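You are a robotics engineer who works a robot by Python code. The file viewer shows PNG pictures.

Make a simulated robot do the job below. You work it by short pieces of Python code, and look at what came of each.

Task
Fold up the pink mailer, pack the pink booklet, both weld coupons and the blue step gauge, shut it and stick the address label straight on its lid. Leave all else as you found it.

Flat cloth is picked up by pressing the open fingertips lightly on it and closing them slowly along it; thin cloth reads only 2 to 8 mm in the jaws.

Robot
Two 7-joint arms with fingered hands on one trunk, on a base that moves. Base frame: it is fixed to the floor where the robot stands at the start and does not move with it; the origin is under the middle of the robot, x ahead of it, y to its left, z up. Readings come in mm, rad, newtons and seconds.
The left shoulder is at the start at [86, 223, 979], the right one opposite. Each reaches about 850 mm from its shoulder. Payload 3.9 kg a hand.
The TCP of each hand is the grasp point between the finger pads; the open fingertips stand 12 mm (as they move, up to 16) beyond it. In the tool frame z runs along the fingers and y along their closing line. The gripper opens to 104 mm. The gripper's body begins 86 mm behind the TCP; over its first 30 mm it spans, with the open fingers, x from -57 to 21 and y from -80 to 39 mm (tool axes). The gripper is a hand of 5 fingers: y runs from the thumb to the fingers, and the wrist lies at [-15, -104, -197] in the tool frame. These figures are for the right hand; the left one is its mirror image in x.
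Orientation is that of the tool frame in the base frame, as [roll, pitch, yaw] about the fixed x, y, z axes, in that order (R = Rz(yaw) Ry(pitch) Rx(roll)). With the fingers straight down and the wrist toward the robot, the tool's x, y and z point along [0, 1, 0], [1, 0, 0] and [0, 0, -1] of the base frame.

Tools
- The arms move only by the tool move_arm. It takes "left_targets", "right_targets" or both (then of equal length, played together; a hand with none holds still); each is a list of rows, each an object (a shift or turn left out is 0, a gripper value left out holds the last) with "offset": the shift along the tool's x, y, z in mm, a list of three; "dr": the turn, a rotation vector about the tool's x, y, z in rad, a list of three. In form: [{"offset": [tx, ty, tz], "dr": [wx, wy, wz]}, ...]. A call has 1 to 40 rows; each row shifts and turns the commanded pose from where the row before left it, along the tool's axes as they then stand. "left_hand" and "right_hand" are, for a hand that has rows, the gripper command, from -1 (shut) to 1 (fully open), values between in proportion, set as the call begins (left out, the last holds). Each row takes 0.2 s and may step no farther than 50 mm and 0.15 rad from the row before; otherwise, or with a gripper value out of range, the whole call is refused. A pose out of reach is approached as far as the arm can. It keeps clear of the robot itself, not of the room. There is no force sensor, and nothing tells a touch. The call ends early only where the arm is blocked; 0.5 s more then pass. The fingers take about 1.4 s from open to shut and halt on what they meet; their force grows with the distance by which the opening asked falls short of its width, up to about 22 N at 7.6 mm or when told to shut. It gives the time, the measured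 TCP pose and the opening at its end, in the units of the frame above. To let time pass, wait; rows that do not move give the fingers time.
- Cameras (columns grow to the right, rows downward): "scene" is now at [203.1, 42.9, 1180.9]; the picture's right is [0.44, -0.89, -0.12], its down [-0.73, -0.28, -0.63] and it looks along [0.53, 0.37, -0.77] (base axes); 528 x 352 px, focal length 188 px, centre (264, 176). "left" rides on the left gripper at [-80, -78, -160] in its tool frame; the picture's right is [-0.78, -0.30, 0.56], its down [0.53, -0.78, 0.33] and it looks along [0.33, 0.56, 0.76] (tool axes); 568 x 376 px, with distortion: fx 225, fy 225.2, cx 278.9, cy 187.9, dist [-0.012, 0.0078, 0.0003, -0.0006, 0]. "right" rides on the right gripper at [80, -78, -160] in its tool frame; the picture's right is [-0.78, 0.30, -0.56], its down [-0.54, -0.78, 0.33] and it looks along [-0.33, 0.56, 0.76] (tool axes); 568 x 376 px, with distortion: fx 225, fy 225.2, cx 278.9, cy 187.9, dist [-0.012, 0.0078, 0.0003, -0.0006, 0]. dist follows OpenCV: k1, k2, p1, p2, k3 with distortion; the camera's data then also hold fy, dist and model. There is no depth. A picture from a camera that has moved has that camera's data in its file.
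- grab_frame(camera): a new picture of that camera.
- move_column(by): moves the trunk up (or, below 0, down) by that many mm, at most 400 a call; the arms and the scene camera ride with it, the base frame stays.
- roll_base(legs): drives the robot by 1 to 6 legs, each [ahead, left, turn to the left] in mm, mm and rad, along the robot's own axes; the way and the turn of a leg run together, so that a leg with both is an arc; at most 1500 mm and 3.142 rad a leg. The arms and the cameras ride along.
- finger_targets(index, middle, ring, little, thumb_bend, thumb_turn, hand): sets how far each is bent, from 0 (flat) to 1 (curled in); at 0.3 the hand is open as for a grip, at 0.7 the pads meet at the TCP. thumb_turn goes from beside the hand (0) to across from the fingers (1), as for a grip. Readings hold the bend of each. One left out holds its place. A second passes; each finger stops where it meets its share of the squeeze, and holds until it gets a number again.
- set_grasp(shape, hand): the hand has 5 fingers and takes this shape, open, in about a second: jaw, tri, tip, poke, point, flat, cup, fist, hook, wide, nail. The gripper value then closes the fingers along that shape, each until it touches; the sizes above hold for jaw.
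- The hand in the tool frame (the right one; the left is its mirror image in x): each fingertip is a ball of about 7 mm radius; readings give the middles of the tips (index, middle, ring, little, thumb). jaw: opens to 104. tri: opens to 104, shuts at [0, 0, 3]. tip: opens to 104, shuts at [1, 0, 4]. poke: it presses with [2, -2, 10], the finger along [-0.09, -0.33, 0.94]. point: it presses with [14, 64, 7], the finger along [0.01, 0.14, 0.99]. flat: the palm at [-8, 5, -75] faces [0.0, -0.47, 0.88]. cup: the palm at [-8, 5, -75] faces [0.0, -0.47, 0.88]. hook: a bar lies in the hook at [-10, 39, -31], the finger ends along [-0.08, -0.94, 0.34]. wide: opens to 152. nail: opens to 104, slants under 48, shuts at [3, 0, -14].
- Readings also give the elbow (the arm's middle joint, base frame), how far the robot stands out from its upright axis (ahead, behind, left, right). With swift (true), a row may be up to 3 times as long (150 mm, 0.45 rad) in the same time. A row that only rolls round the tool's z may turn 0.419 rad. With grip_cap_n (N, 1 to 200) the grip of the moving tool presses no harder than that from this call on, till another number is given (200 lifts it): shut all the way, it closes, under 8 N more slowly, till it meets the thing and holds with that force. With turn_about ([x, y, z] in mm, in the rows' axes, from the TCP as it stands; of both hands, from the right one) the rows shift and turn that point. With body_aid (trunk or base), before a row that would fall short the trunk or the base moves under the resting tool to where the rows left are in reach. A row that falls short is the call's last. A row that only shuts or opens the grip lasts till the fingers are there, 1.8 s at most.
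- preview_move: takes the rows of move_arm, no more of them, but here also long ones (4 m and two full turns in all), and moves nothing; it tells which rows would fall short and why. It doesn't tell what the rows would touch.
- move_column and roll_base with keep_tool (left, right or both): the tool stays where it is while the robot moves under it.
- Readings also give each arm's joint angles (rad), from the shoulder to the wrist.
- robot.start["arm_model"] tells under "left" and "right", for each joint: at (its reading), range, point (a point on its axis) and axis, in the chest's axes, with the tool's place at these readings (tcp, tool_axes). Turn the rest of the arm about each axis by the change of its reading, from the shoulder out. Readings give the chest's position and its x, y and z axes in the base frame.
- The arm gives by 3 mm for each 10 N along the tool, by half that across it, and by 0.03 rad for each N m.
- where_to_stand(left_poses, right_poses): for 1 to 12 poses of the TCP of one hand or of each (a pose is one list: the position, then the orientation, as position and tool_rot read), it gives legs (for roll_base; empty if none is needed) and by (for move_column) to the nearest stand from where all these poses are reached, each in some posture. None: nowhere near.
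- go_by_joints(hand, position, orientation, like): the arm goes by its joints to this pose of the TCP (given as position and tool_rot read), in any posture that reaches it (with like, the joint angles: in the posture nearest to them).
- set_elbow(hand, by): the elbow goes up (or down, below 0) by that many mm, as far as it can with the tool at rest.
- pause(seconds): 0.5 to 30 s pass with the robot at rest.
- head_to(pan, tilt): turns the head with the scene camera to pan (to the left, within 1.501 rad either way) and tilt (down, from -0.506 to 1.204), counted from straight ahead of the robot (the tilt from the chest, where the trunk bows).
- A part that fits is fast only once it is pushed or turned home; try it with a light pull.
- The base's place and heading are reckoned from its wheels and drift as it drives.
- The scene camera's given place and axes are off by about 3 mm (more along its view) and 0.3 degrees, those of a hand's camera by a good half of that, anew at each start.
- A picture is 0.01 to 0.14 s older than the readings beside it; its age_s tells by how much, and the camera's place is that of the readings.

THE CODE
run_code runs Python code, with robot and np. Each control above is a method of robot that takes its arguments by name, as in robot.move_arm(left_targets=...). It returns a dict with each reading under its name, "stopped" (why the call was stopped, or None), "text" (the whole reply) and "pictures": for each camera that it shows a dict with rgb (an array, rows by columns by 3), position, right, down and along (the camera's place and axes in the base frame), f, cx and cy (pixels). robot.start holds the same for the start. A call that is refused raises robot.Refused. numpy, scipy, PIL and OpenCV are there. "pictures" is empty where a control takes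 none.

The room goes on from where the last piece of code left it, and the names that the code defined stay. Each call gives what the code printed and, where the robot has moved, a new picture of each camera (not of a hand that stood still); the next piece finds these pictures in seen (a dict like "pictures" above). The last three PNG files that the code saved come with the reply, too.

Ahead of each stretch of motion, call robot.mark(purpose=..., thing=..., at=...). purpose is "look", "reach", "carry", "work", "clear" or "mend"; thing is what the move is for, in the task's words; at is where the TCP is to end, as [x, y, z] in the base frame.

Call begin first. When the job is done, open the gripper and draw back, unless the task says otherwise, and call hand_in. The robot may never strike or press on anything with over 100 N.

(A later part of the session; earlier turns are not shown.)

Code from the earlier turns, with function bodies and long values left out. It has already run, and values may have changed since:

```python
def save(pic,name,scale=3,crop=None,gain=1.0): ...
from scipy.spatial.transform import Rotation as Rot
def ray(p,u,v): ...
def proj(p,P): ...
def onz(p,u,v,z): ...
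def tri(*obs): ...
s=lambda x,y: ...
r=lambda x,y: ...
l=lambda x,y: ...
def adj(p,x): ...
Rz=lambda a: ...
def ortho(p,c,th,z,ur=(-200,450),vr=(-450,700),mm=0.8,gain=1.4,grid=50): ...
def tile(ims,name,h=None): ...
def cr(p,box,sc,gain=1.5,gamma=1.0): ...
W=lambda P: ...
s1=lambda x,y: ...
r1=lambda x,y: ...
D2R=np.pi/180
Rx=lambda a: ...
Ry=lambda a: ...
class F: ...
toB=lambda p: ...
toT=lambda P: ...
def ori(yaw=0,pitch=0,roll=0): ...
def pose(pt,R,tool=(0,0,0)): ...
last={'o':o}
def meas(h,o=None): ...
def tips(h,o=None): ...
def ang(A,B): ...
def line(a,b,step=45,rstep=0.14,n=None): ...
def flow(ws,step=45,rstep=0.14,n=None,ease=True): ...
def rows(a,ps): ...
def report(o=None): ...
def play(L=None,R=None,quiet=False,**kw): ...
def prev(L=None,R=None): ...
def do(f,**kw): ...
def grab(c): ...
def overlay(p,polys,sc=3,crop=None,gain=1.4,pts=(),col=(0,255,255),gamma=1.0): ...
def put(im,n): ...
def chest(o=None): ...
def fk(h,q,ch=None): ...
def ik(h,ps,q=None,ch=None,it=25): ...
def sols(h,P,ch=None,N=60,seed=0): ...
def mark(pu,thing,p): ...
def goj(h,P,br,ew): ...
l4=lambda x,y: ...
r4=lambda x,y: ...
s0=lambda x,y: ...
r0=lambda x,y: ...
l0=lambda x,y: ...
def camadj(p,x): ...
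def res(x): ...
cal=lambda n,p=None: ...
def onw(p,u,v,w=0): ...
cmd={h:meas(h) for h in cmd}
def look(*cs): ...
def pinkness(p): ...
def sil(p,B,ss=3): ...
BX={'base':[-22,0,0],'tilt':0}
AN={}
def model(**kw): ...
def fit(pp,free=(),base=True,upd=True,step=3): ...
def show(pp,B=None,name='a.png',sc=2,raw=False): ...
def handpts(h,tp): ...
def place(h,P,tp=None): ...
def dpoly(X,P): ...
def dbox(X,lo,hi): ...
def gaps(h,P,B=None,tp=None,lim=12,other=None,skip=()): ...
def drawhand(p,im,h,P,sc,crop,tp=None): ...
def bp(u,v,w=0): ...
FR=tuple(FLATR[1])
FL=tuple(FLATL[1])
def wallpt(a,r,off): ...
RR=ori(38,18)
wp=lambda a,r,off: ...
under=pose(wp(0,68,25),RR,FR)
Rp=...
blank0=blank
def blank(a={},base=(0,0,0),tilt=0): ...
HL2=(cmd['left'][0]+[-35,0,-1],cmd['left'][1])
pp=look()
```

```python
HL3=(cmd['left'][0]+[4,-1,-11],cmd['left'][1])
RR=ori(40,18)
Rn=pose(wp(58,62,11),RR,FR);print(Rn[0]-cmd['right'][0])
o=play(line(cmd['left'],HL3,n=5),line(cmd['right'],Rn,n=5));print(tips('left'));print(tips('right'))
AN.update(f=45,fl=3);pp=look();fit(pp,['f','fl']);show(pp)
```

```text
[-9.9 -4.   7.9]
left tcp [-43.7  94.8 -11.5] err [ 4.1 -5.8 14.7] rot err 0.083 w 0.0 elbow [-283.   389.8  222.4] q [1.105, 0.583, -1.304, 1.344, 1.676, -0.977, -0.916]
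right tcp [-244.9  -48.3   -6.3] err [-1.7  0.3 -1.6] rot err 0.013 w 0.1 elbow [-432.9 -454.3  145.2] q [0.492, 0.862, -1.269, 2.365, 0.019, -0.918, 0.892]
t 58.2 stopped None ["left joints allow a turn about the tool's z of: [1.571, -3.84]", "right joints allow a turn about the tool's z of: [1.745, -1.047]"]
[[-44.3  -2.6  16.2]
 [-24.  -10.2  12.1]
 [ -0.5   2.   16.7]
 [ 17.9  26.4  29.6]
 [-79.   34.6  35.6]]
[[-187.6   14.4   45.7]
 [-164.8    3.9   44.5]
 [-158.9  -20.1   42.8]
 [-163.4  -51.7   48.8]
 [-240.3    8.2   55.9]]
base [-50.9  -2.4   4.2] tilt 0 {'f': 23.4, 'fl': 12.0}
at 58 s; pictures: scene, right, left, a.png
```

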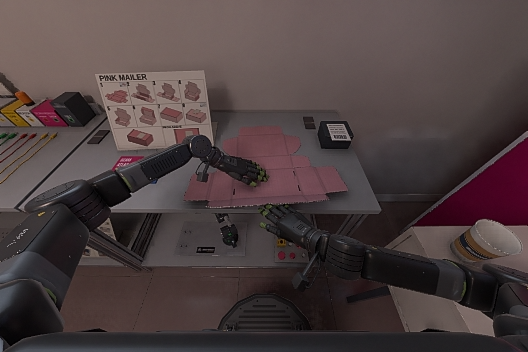

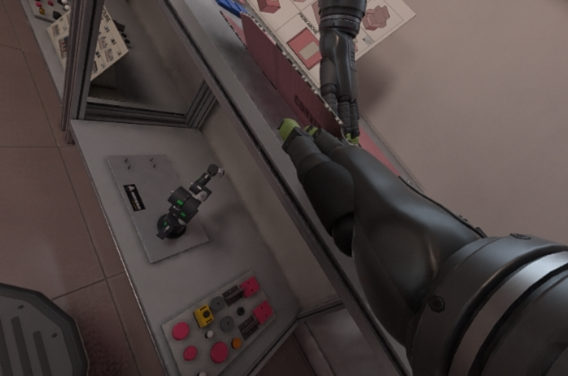

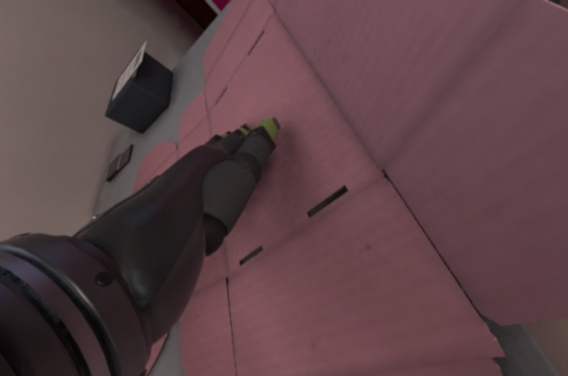

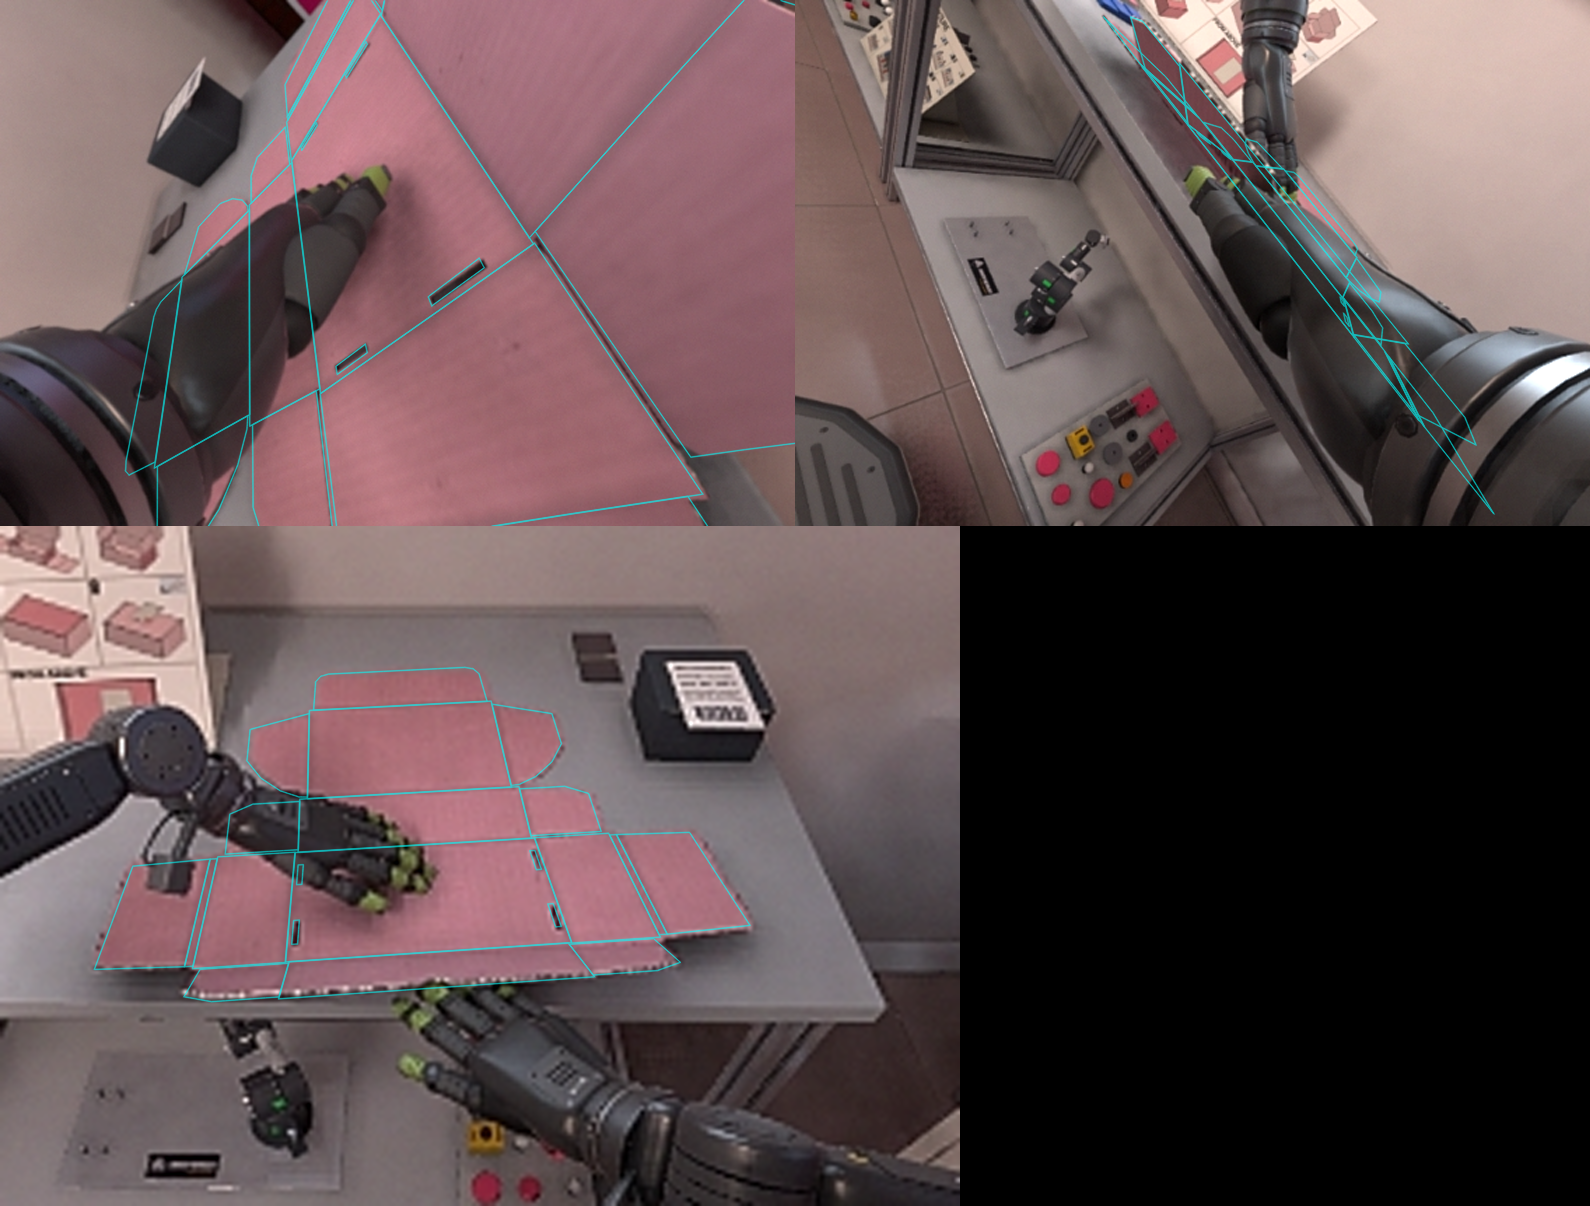

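```python
tipc=cmd['left'][0]+cmd['left'][1]@FL;print(tipc)
RhL2=ori(-85,-26,1)
tg=tipc+[-2,-3,2]
Ls=[pose(tipc+(tg-tipc)*t,ori(-85,-3-23*t,2-t),FL) for t in np.linspace(0,1,7)[1:]]
prev(L=Ls)
o=play(L=Ls);print(tips('left'));print(tips('right'))
AN.update(f=40,fl=6);pp=look();fit(pp,['f','fl']);show(pp)
```

```text
[-28.2  -5.8 -12. ]
every row is in reach
left fingertips at the last pose, as now bent (base frame): [[452.0, 119.0, 882.0], [472.0, 122.0, 874.0], [491.0, 139.0, 881.0], [505.0, 161.0, 903.0], [413.0, 131.0, 919.0]]
left tcp [-44.6  90.   34.7] err [ 5.8 -4.3 15.5] rot err 0.099 w 96.1 elbow [-241.5  343.9  273.1] q [1.328, 0.428, -1.452, 1.342, 1.459, -1.267, -0.578]
right tcp [-244.8  -48.2   -8. ] err [-1.6  0.4 -3.3] rot err 0.015 w 0.1 elbow [-430.6 -456.6  145. ] q [0.496, 0.862, -1.271, 2.365, 0.024, -0.922, 0.892]
t 59.9 stopped None ["left joints allow a turn about the tool's z of: [1.047, -3.316]"]
[[-45.6  -4.8  20.5]
 [-22.7 -11.1  14.8]
 [  0.3  -5.6  24.3]
 [ 19.1  12.6  44.6]
 [-77.4  15.8  57.2]]
[[-187.4   14.5   44. ]
 [-164.6    4.    42.7]
 [-157.2  -19.6   42.8]
 [-163.2  -51.6   47. ]
 [-240.1    8.2   54.3]]
base [-49.1  -2.2   3.7] tilt 0 {'f': 33.4, 'fl': 9.4}
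at 60 s; pictures: scene, left, a.png
```

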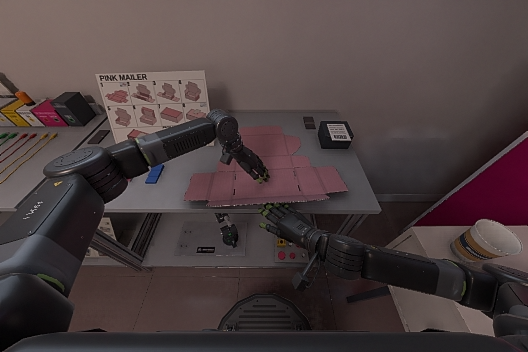

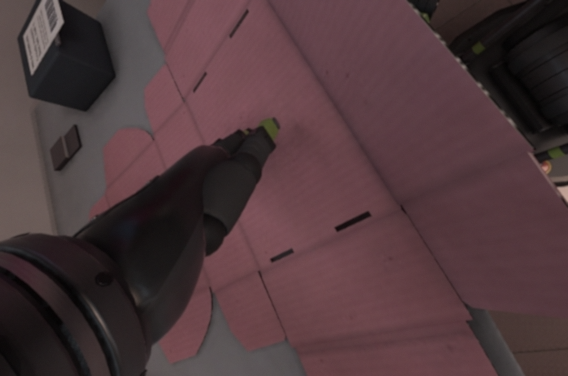

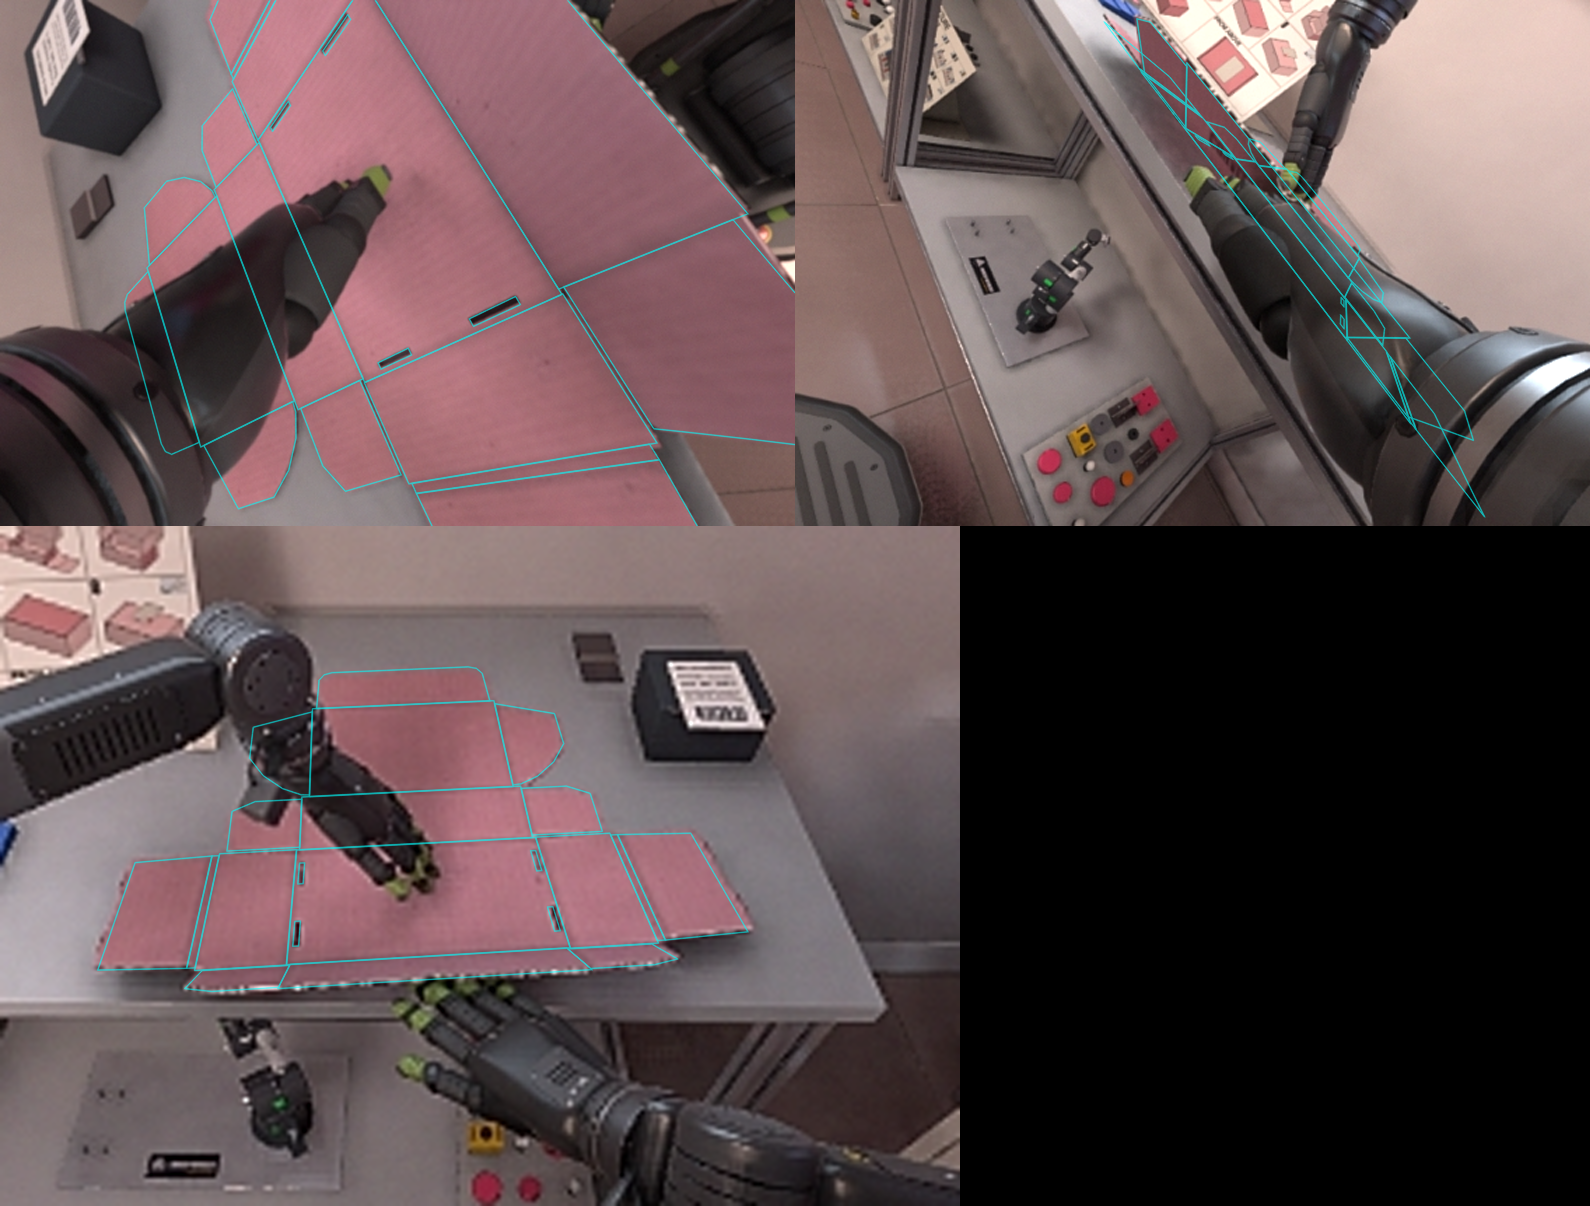

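```python
RR=ori(42,18)
Rp=[pose(wp(a,r,11),RR,FR) for a,r in[(64,64),(72,65),(80,65),(88,65)]]
mark('work','pink mailer',Rp[-1])
o=play(R=Rp);print(tips('left'));print(tips('right'))
AN.update(f=70,fl=4);pp=look();fit(pp,['f','fl']);show(pp)
def errv(h):
    p,R=meas(h);return p-cmd[h][0],(Rot.from_matrix(R@cmd[h][1].T).as_rotvec()*1000).round()
print(errv('left'),errv('right'))
```

```text
left tcp [-47.8  89.5  27. ] err [ 2.6 -4.8  7.8] rot err 0.060 w 96.1 elbow [-239.8  336.7  272.5] q [1.328, 0.408, -1.468, 1.325, 1.456, -1.286, -0.578]
right tcp [-217.6  -53.2   15.7] err [-1.3  0.8  2.6] rot err 0.008 w 0.1 elbow [-411.  -461.5  169.1] q [0.609, 0.888, -1.251, 2.346, 0.18, -0.867, 0.822]
t 61.3 stopped None ["right joints allow a turn about the tool's z of: [1.745, -0.873]"]
[[-47.3  -9.1  12.8]
 [-27.6 -13.1   3. ]
 [ -3.9  -6.   12.5]
 [ 15.4  11.3  33.1]
 [-80.9  14.9  47.5]]
[[-164.1   11.8   69. ]
 [-142.4    3.5   66.2]
 [-129.4  -20.9   86.4]
 [-137.   -53.2   72.3]
 [-216.7    3.2   78.2]]
base [-50.2  -4.9   3.9] tilt 0 {'f': 91.4, 'fl': -0.7}
(array([ 2.6, -4.8,  7.8]), array([-55., -19.,  14.])) (array([-1.3,  0.8,  2.6]), array([ 1., -6.,  5.]))
at 61 s; pictures: scene, right, left, a.png
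```

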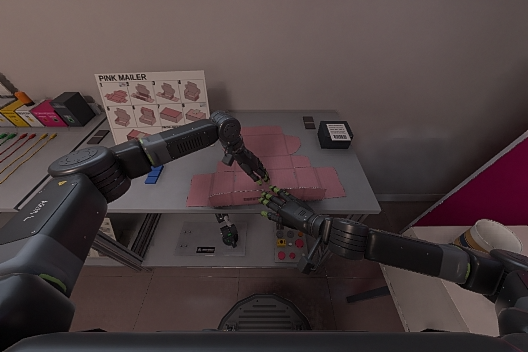

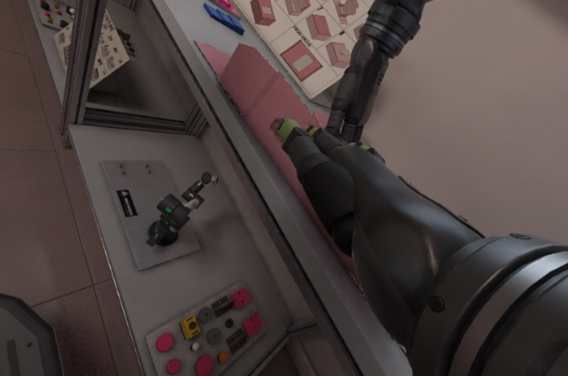

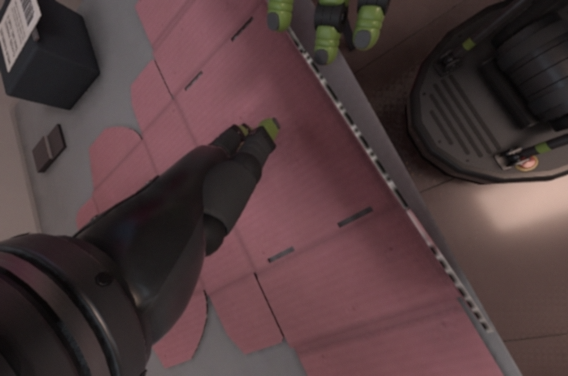

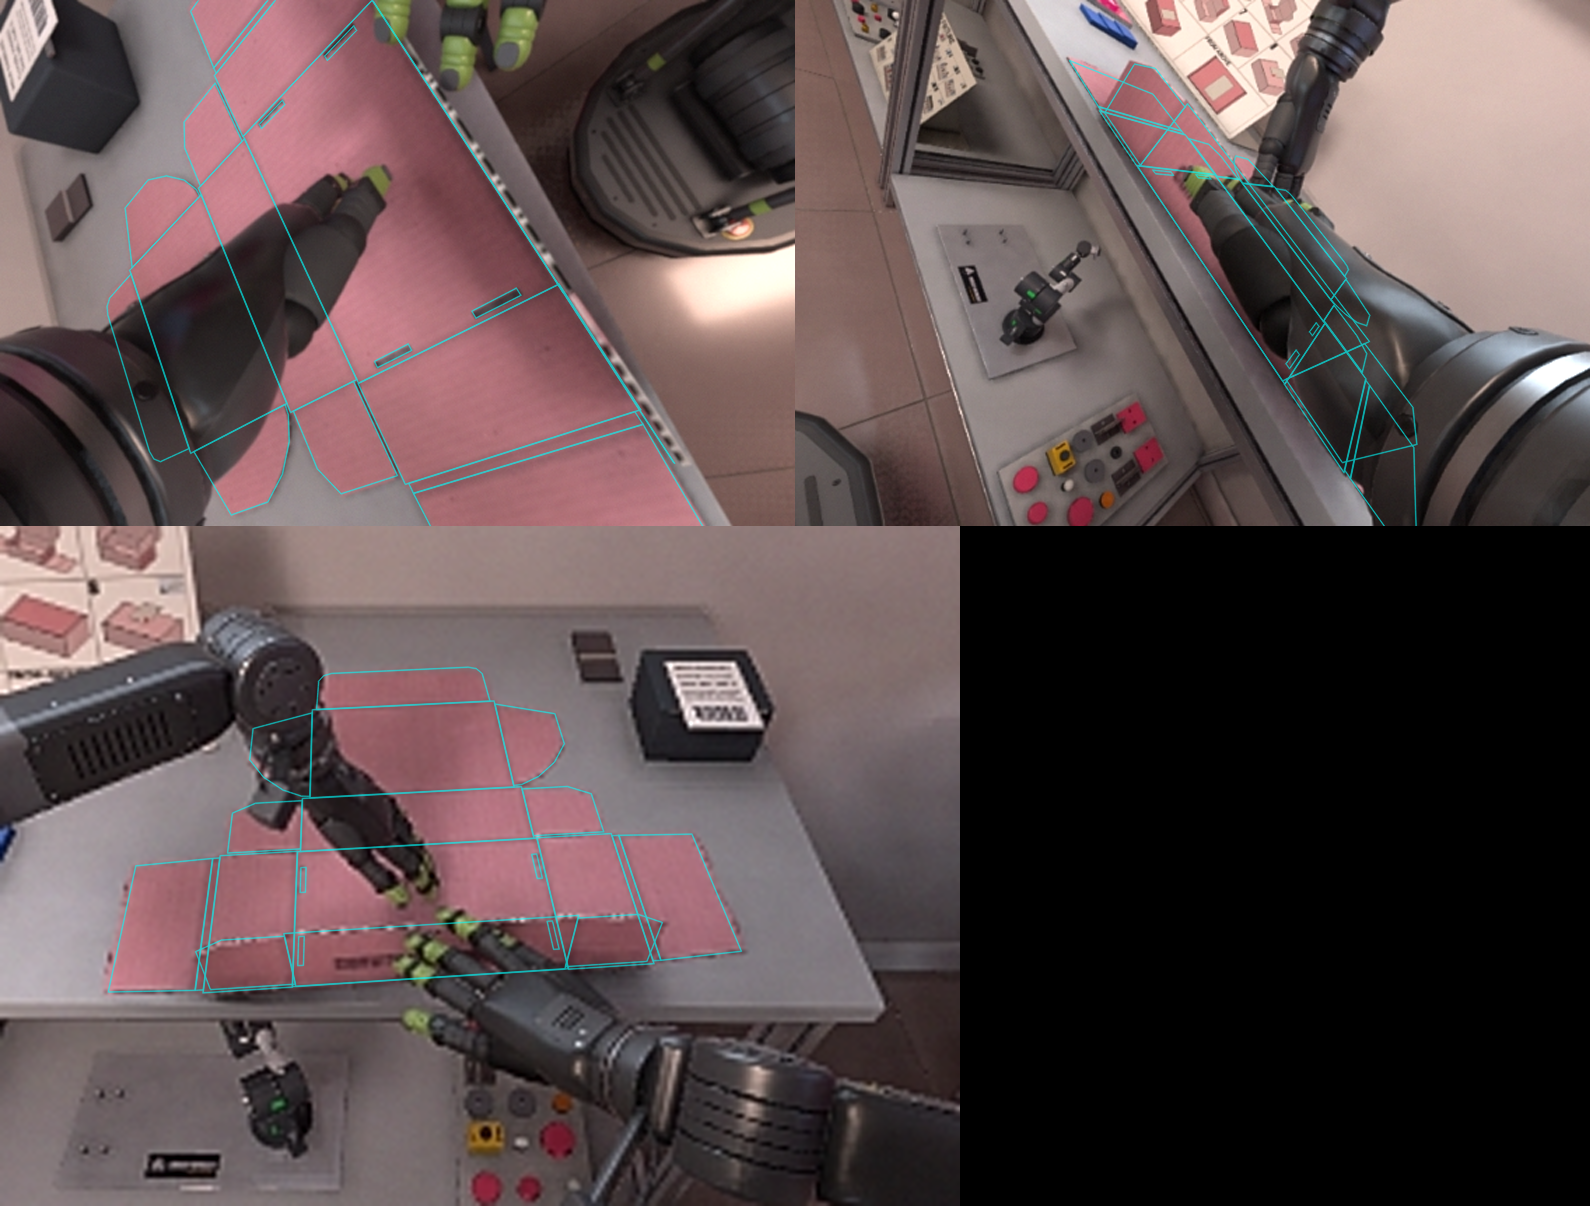

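```python
Rp=[pose(wp(a,r,11),RR,FR) for a,r in[(76,65),(64,61),(54,57)]]
o=play(R=Rp);print(tips('right'))
AN.update(f=60,fl=0);pp=look();fit(pp,['f']);show(pp)
print(errv('left'),errv('right'))
```

```text
left tcp [-49.6  91.1  28.6] err [ 0.9 -3.2  9.4] rot err 0.053 w 96.1 elbow [-242.9  340.   271.4] q [1.33, 0.403, -1.471, 1.321, 1.454, -1.292, -0.578]
right tcp [-246.   -55.8   -4.7] err [0.4 3.3 7.1] rot err 0.041 w 0.1 elbow [-442.3 -468.   158.2] q [0.463, 0.922, -1.253, 2.37, -0.014, -0.812, 0.866]
t 62.4 stopped None ["right joints allow a turn about the tool's z of: [1.745, -1.047]"]
[[-194.6    9.    50.8]
 [-170.3    0.2   50.6]
 [-164.1  -18.7   54.2]
 [-167.5  -56.2   52.2]
 [-247.4    0.    58.3]]
base [-48.7  -4.8   4.1] tilt 0 {'f': 65.0, 'fl': 0.0}
(array([ 0.9, -3.2,  9.4]), array([-49., -17.,  12.])) (array([0.4, 3.3, 7.1]), array([ 11., -38.,  10.]))
at 62 s; pictures: scene, right, a.png
```

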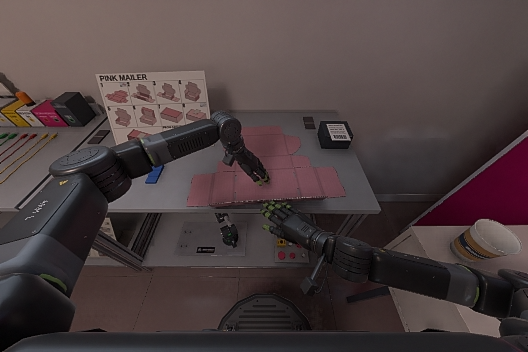

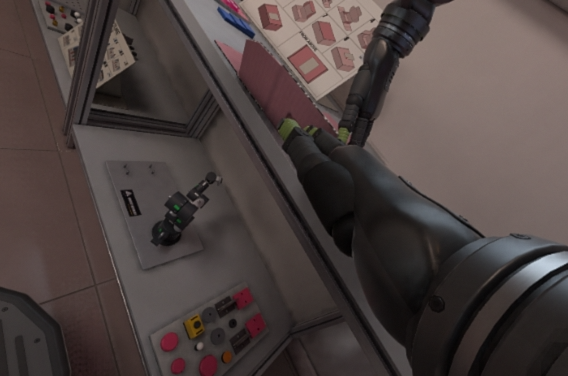

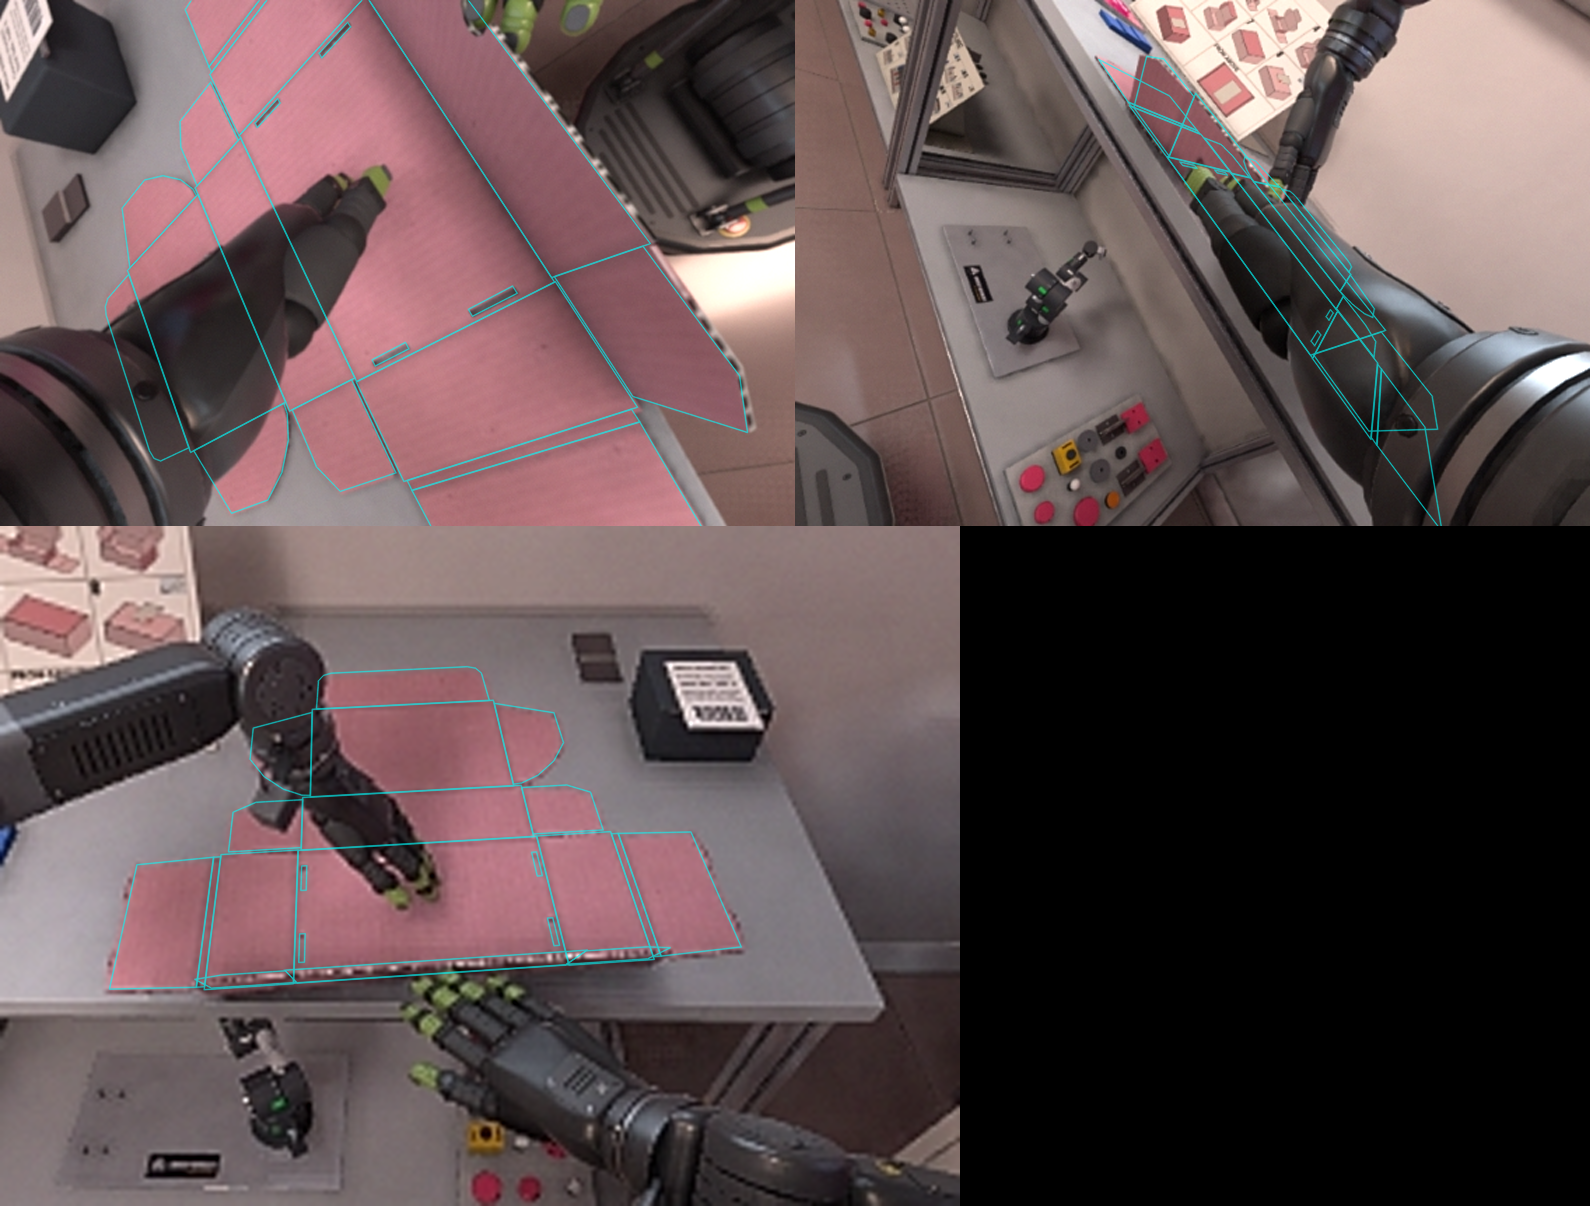

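```python
print(last['o']['right_fingertips'],last['o']['right_bend'])
tile([cr(pp['left'],(300,0,460,110),7,1.7,0.8),cr(pp['scene'],(250,190,310,230),12,1.9,0.8)],'a.png')
```

```text
[[11.9, 95.8, -24.4], [-11.0, 106.8, -19.7], [-29.2, 100.2, -25.6], [-54.4, 73.1, -32.8], [40.9, 56.3, -47.3]] [0.0, 0.0, 0.0, 0.02, 0.32, 0.0]
at 62 s; pictures: a.png
```

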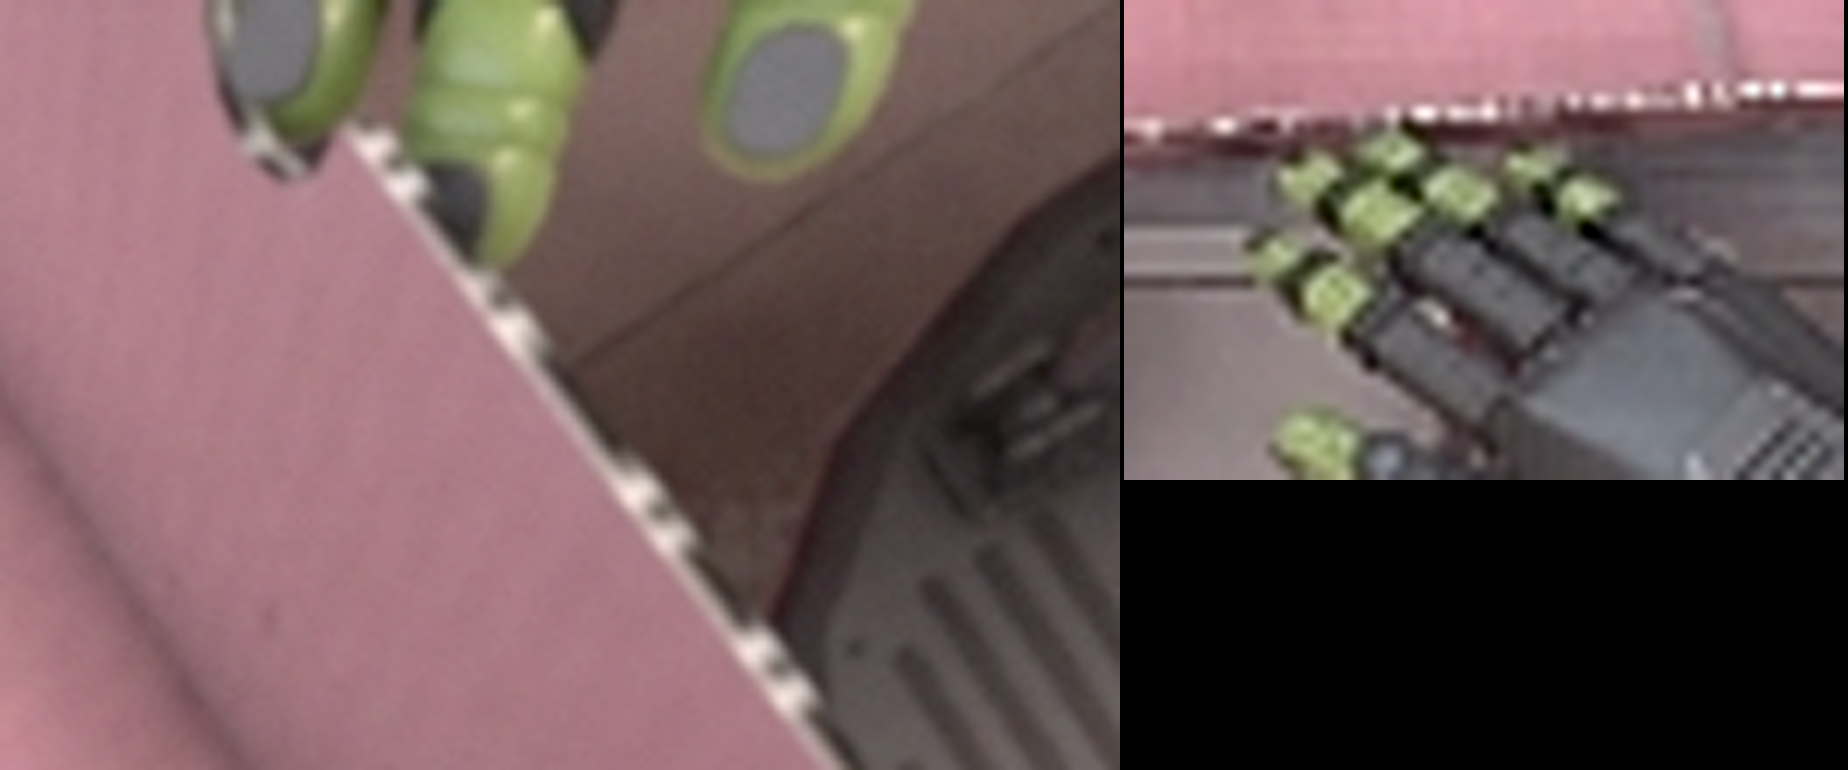

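```python
v0=-30
p0=cmd['right']
Rp=flow([p0,(p0[0]+[-12,0,3],p0[1]),pose(wp(42,58,11),RR,FR)],step=14)
mark('mend','pink mailer',Rp[-1])
o=play(R=Rp);print(tips('right'))
AN.update(f=58,fl=0);pp=look();fit(pp,['f']);show(pp)
print(errv('left'),errv('right'))
```

```text
left tcp [-48.8  89.6  27.2] err [ 1.7 -4.8  8. ] rot err 0.045 w 96.1 elbow [-240.5  334.3  274. ] q [1.328, 0.394, -1.477, 1.311, 1.45, -1.293, -0.576]
right tcp [-254.2  -96.1  -14.3] err [-1.5  3.8  6.5] rot err 0.042 w 0.1 elbow [-467.9 -500.5  192.3] q [0.422, 1.072, -1.253, 2.37, -0.059, -0.661, 0.92]
t 64.1 stopped None ["right joints allow a turn about the tool's z of: [1.92, -0.873]"]
[[-203.4  -30.6   40.8]
 [-179.1  -39.6   40.4]
 [-171.   -61.7   46.2]
 [-175.7  -95.4   42.3]
 [-256.1  -40.1   48.5]]
base [-46.4 -17.6  17.3] tilt 0 {'f': 49.1, 'fl': 0.0}
(array([ 1.7, -4.8,  8. ]), array([-40., -17.,  11.])) (array([-1.5,  3.8,  6.5]), array([  7., -35.,  21.]))
at 64 s; pictures: scene, right, a.png
```

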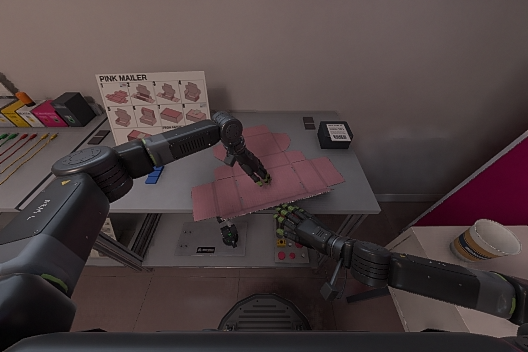

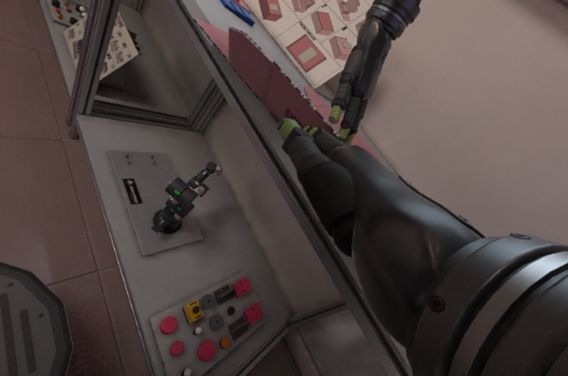

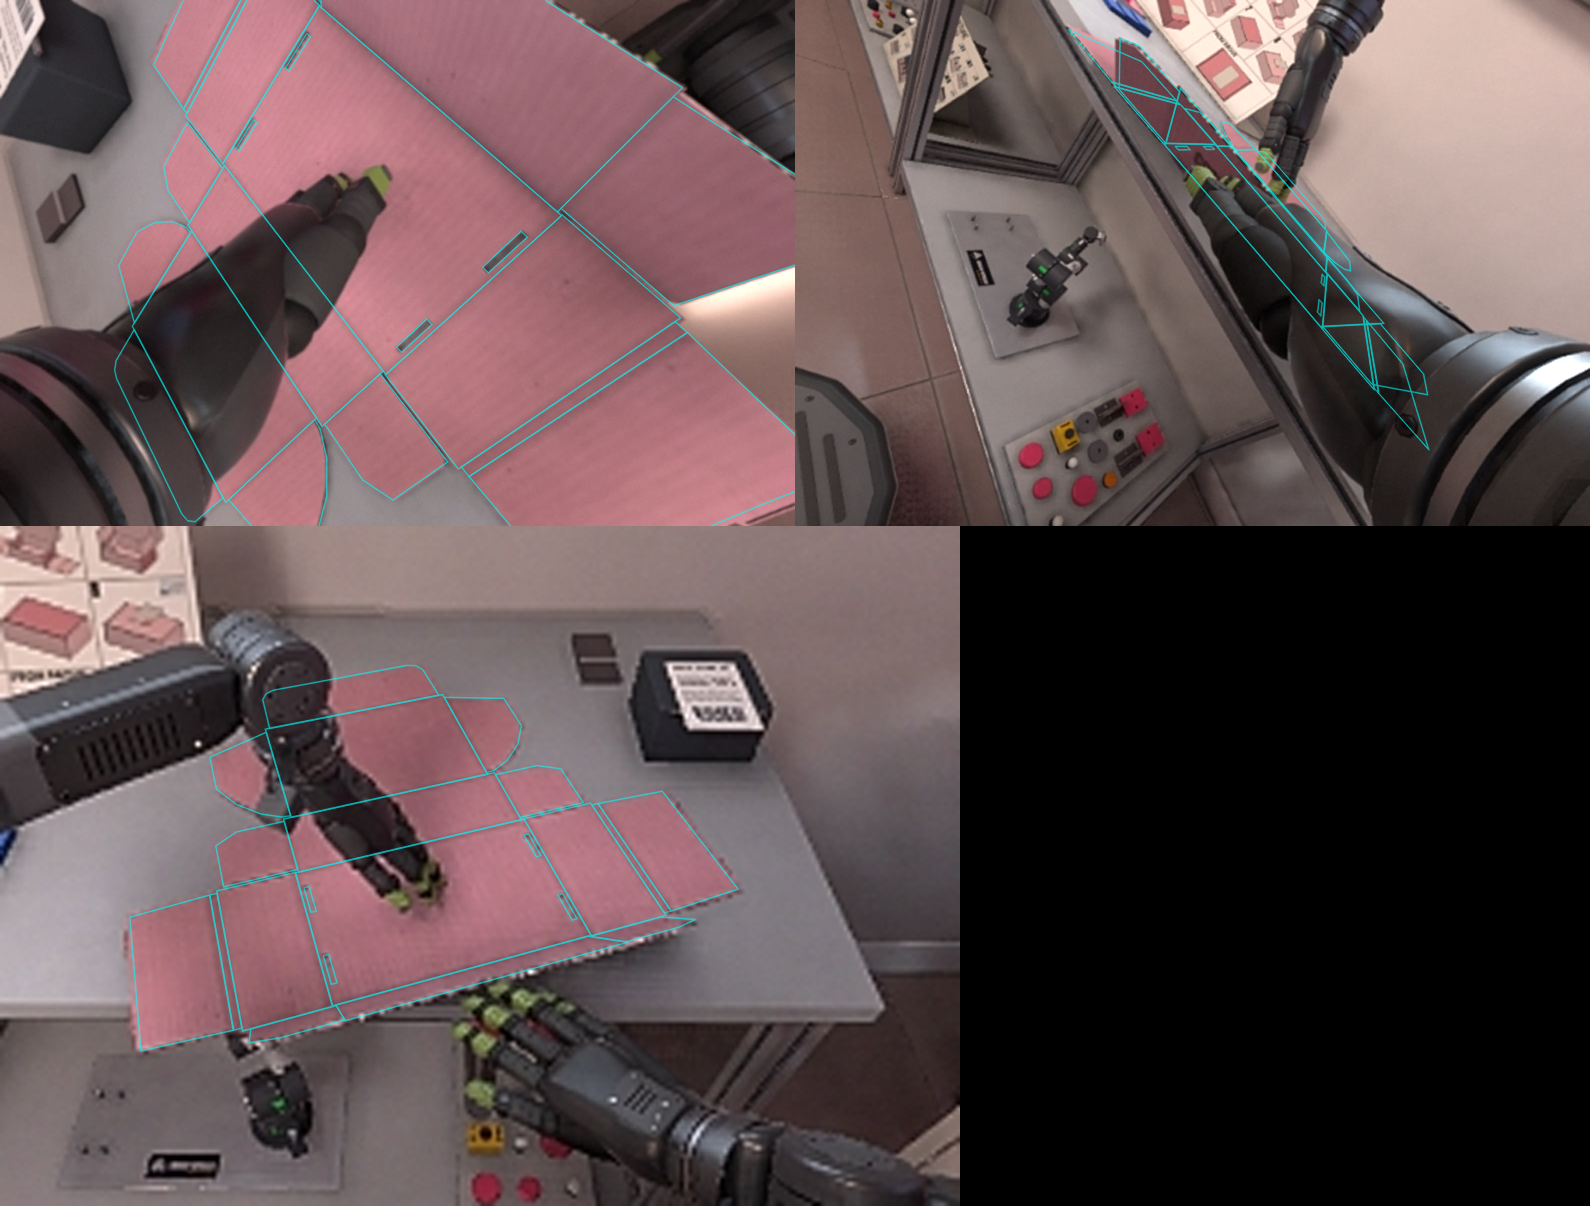

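```python
pv=np.array([-27,-13,0.]);p0=cmd['right'];ring=np.array([-171,-61.7,0])
Rp=[]
for d in(-5,-10,-14,-18): 
    q=Rz(d*D2R)@(ring-pv)+pv;Rp.append((p0[0]+q-ring,p0[1]))
pe=Rp[-1];Rp+=line(pe,(pe[0]+[-8,0,14],pe[1]),step=9);pe=Rp[-1];Rp+=line(pe,(pe[0]+[-24,0,8],pe[1]),step=13)
prev(R=Rp)
mark('mend','pink mailer',Rp[-1])
o=play(R=Rp);print(tips('right'))
BX['base']=[-49,-3,1];AN.update(f=45,fl=0);pp=look();fit(pp,['f']);show(pp)
print(errv('left'),errv('right'))
```

```text
every row is in reach
right fingertips at the last pose, as now bent (base frame): [[272.0, 70.0, 937.0], [298.0, 69.0, 935.0], [314.0, 51.0, 942.0], [320.0, 18.0, 938.0], [226.0, 43.0, 946.0]]
left tcp [-44.5  90.1  28.1] err [ 6.  -4.3  8.9] rot err 0.064 w 96.1 elbow [-242.8  341.7  273. ] q [1.328, 0.407, -1.47, 1.319, 1.45, -1.285, -0.572]
right tcp [-291.3  -53.     1.2] err [1.5 0.1 0. ] rot err 0.006 w 0.1 elbow [-459.2 -464.3  147.9] q [0.374, 0.915, -1.281, 2.484, -0.105, -0.942, 0.888]
t 66.2 stopped None ["right joints allow a turn about the tool's z of: [1.571, -1.222]"]
[[-237.    11.6   54.2]
 [-212.6    2.2   54. ]
 [-206.4  -20.9   51.2]
 [-210.7  -52.3   57.7]
 [-289.7    3.5   63.6]]
base [-43.4  -2.8  13.9] tilt 0 {'f': 46.9, 'fl': 0.0}
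(array([ 6. , -4.3,  8.9]), array([-55., -24.,  22.])) (array([1.5, 0.1, 0. ]), array([-1., -4., -5.]))
at 66 s; pictures: scene, right, left, a.png
```

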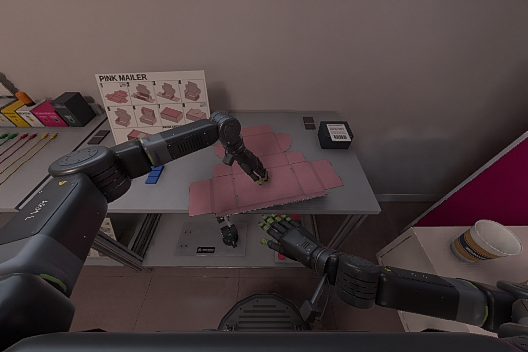

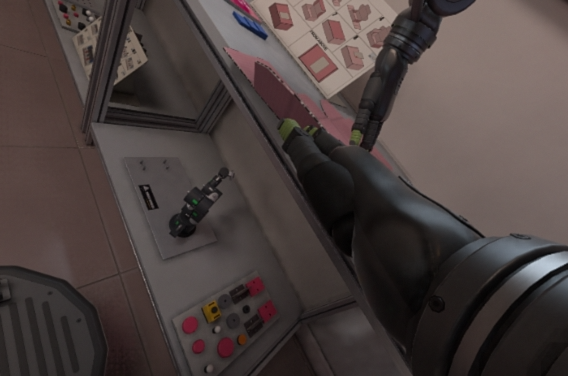

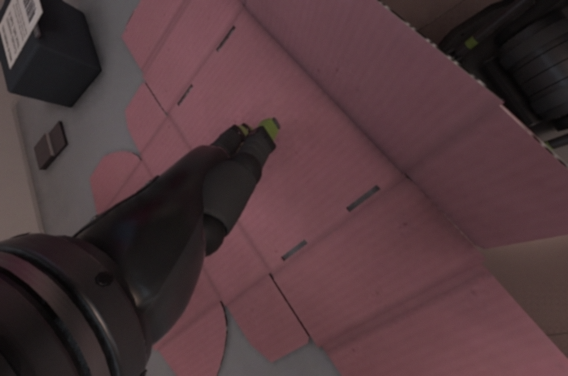

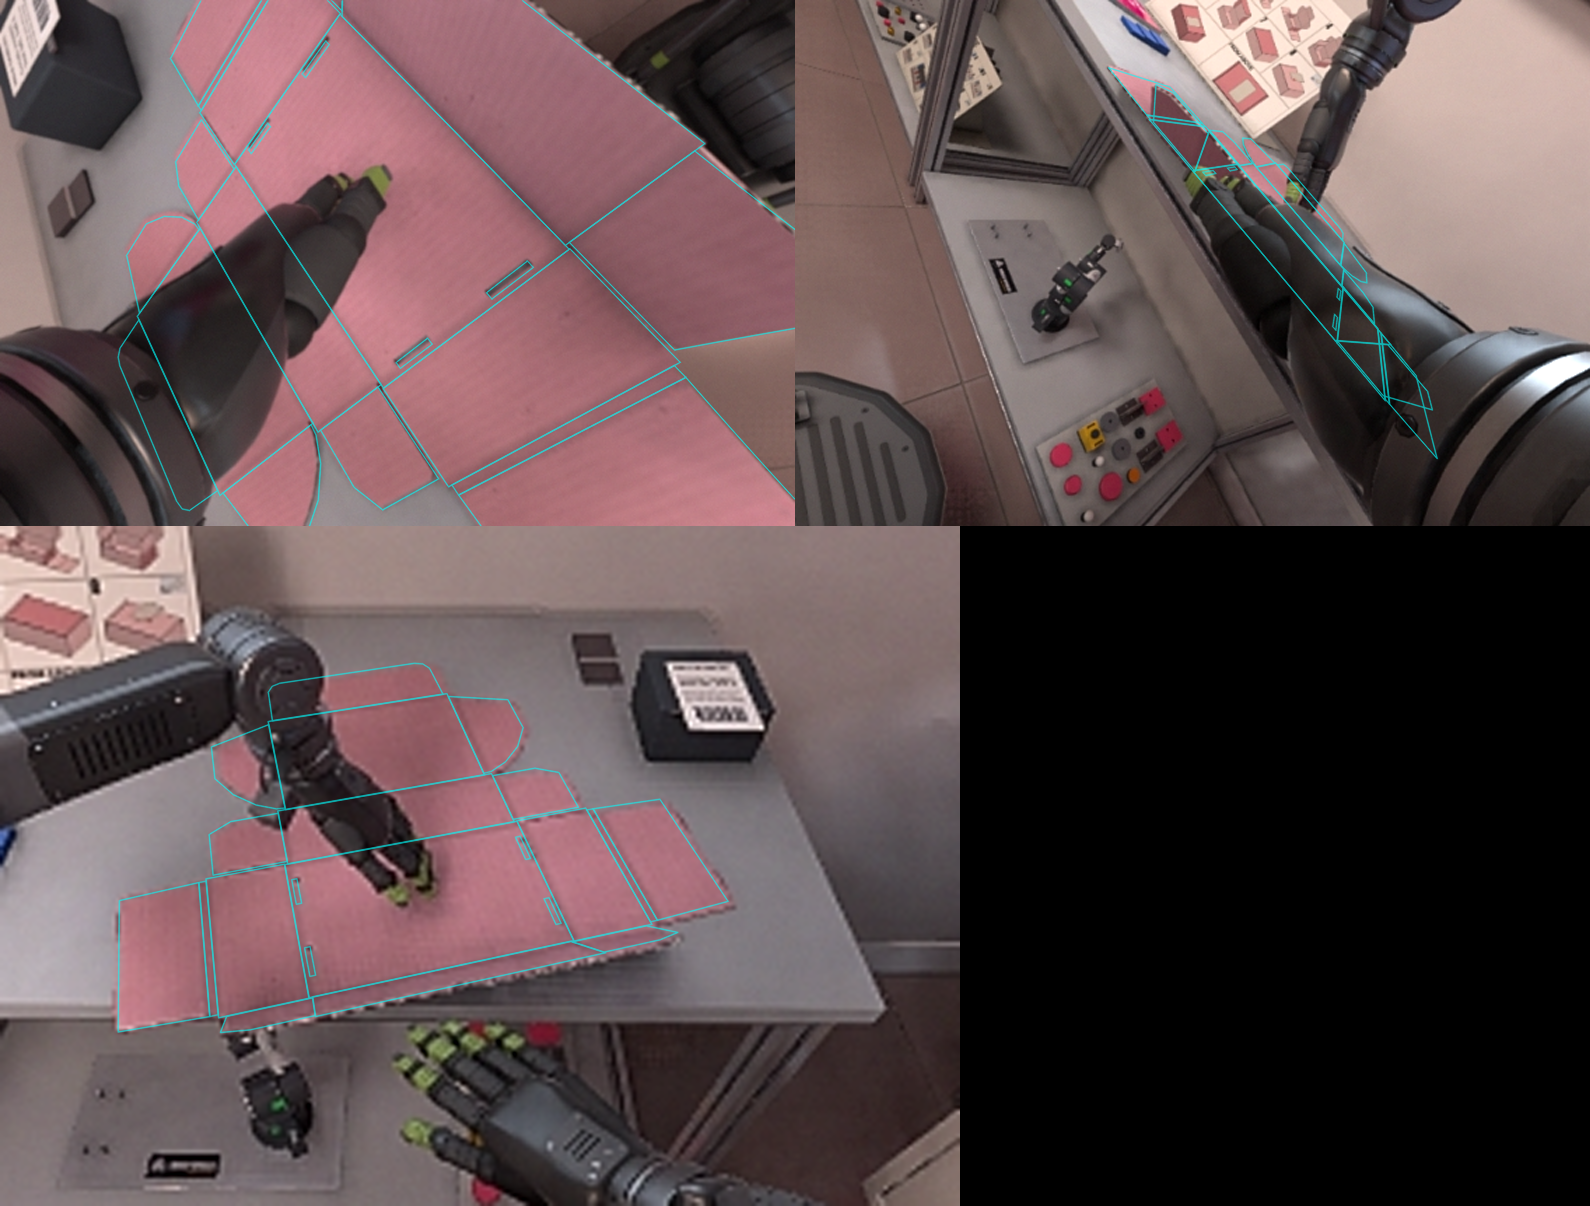

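```python
v0=-2;RR=ori(43,18)
def wp(a,r,off): return bp(-77.5-r*np.cos(a*D2R)-off*np.sin(a*D2R),v0,r*np.sin(a*D2R)-off*np.cos(a*D2R))
Rp=flow([cmd['right'],pose(wp(40,80,24),RR,FR),pose(wp(44,56,13),RR,FR)],step=18)+[pose(wp(a,54,10),RR,FR) for a in(54,64,74,84,94,104,113,121,127,127)]
for P in Rp[:6]: print(gaps('right',P,model(),lim=6))
print(gaps('right',Rp[-1],model(f=126),other=place('left',meas('left')),lim=10),gaps('left',meas('left'),model(f=126),lim=10))
mark('work','pink mailer',Rp[-1])
o=play(R=Rp);print(tips('right'))
AN.update(f=120,fl=0);pp=look();fit(pp,['f']);show(pp)
print(errv('left'),errv('right'))
```

```text
[]
[]
[]
[]
[]
[]
['f-r3 -0'] ['floor-m3 -3', 'f-t2 -1', 'table-m3 -1']
left tcp [-48.2  90.6  26.9] err [ 2.2 -3.7  7.7] rot err 0.049 w 96.1 elbow [-241.9  333.8  270.4] q [1.33, 0.403, -1.473, 1.318, 1.456, -1.295, -0.581]
right tcp [-174.1  -76.7   -1.2] err [-2.5 -1.9  1.1] rot err 0.013 w 0.1 elbow [-404.6 -473.6  184.2] q [0.691, 0.934, -1.276, 2.185, 0.297, -0.67, 0.754]
t 70.1 stopped None ["right joints allow a turn about the tool's z of: [1.92, -0.524]"]
[[-122.   -11.    52.5]
 [ -99.4  -20.2   47.5]
 [ -90.4  -42.1   55.7]
 [ -94.1  -74.2   56. ]
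 [-174.5  -20.4   61.4]]
base [-47.8  -6.4  13.3] tilt 0 {'f': 126.3, 'fl': 0.0}
(array([ 2.2, -3.7,  7.7]), array([-45., -15.,  12.])) (array([-2.5, -1.9,  1.1]), array([  3., -12.,   4.]))
at 70 s; pictures: scene, right, a.png
```

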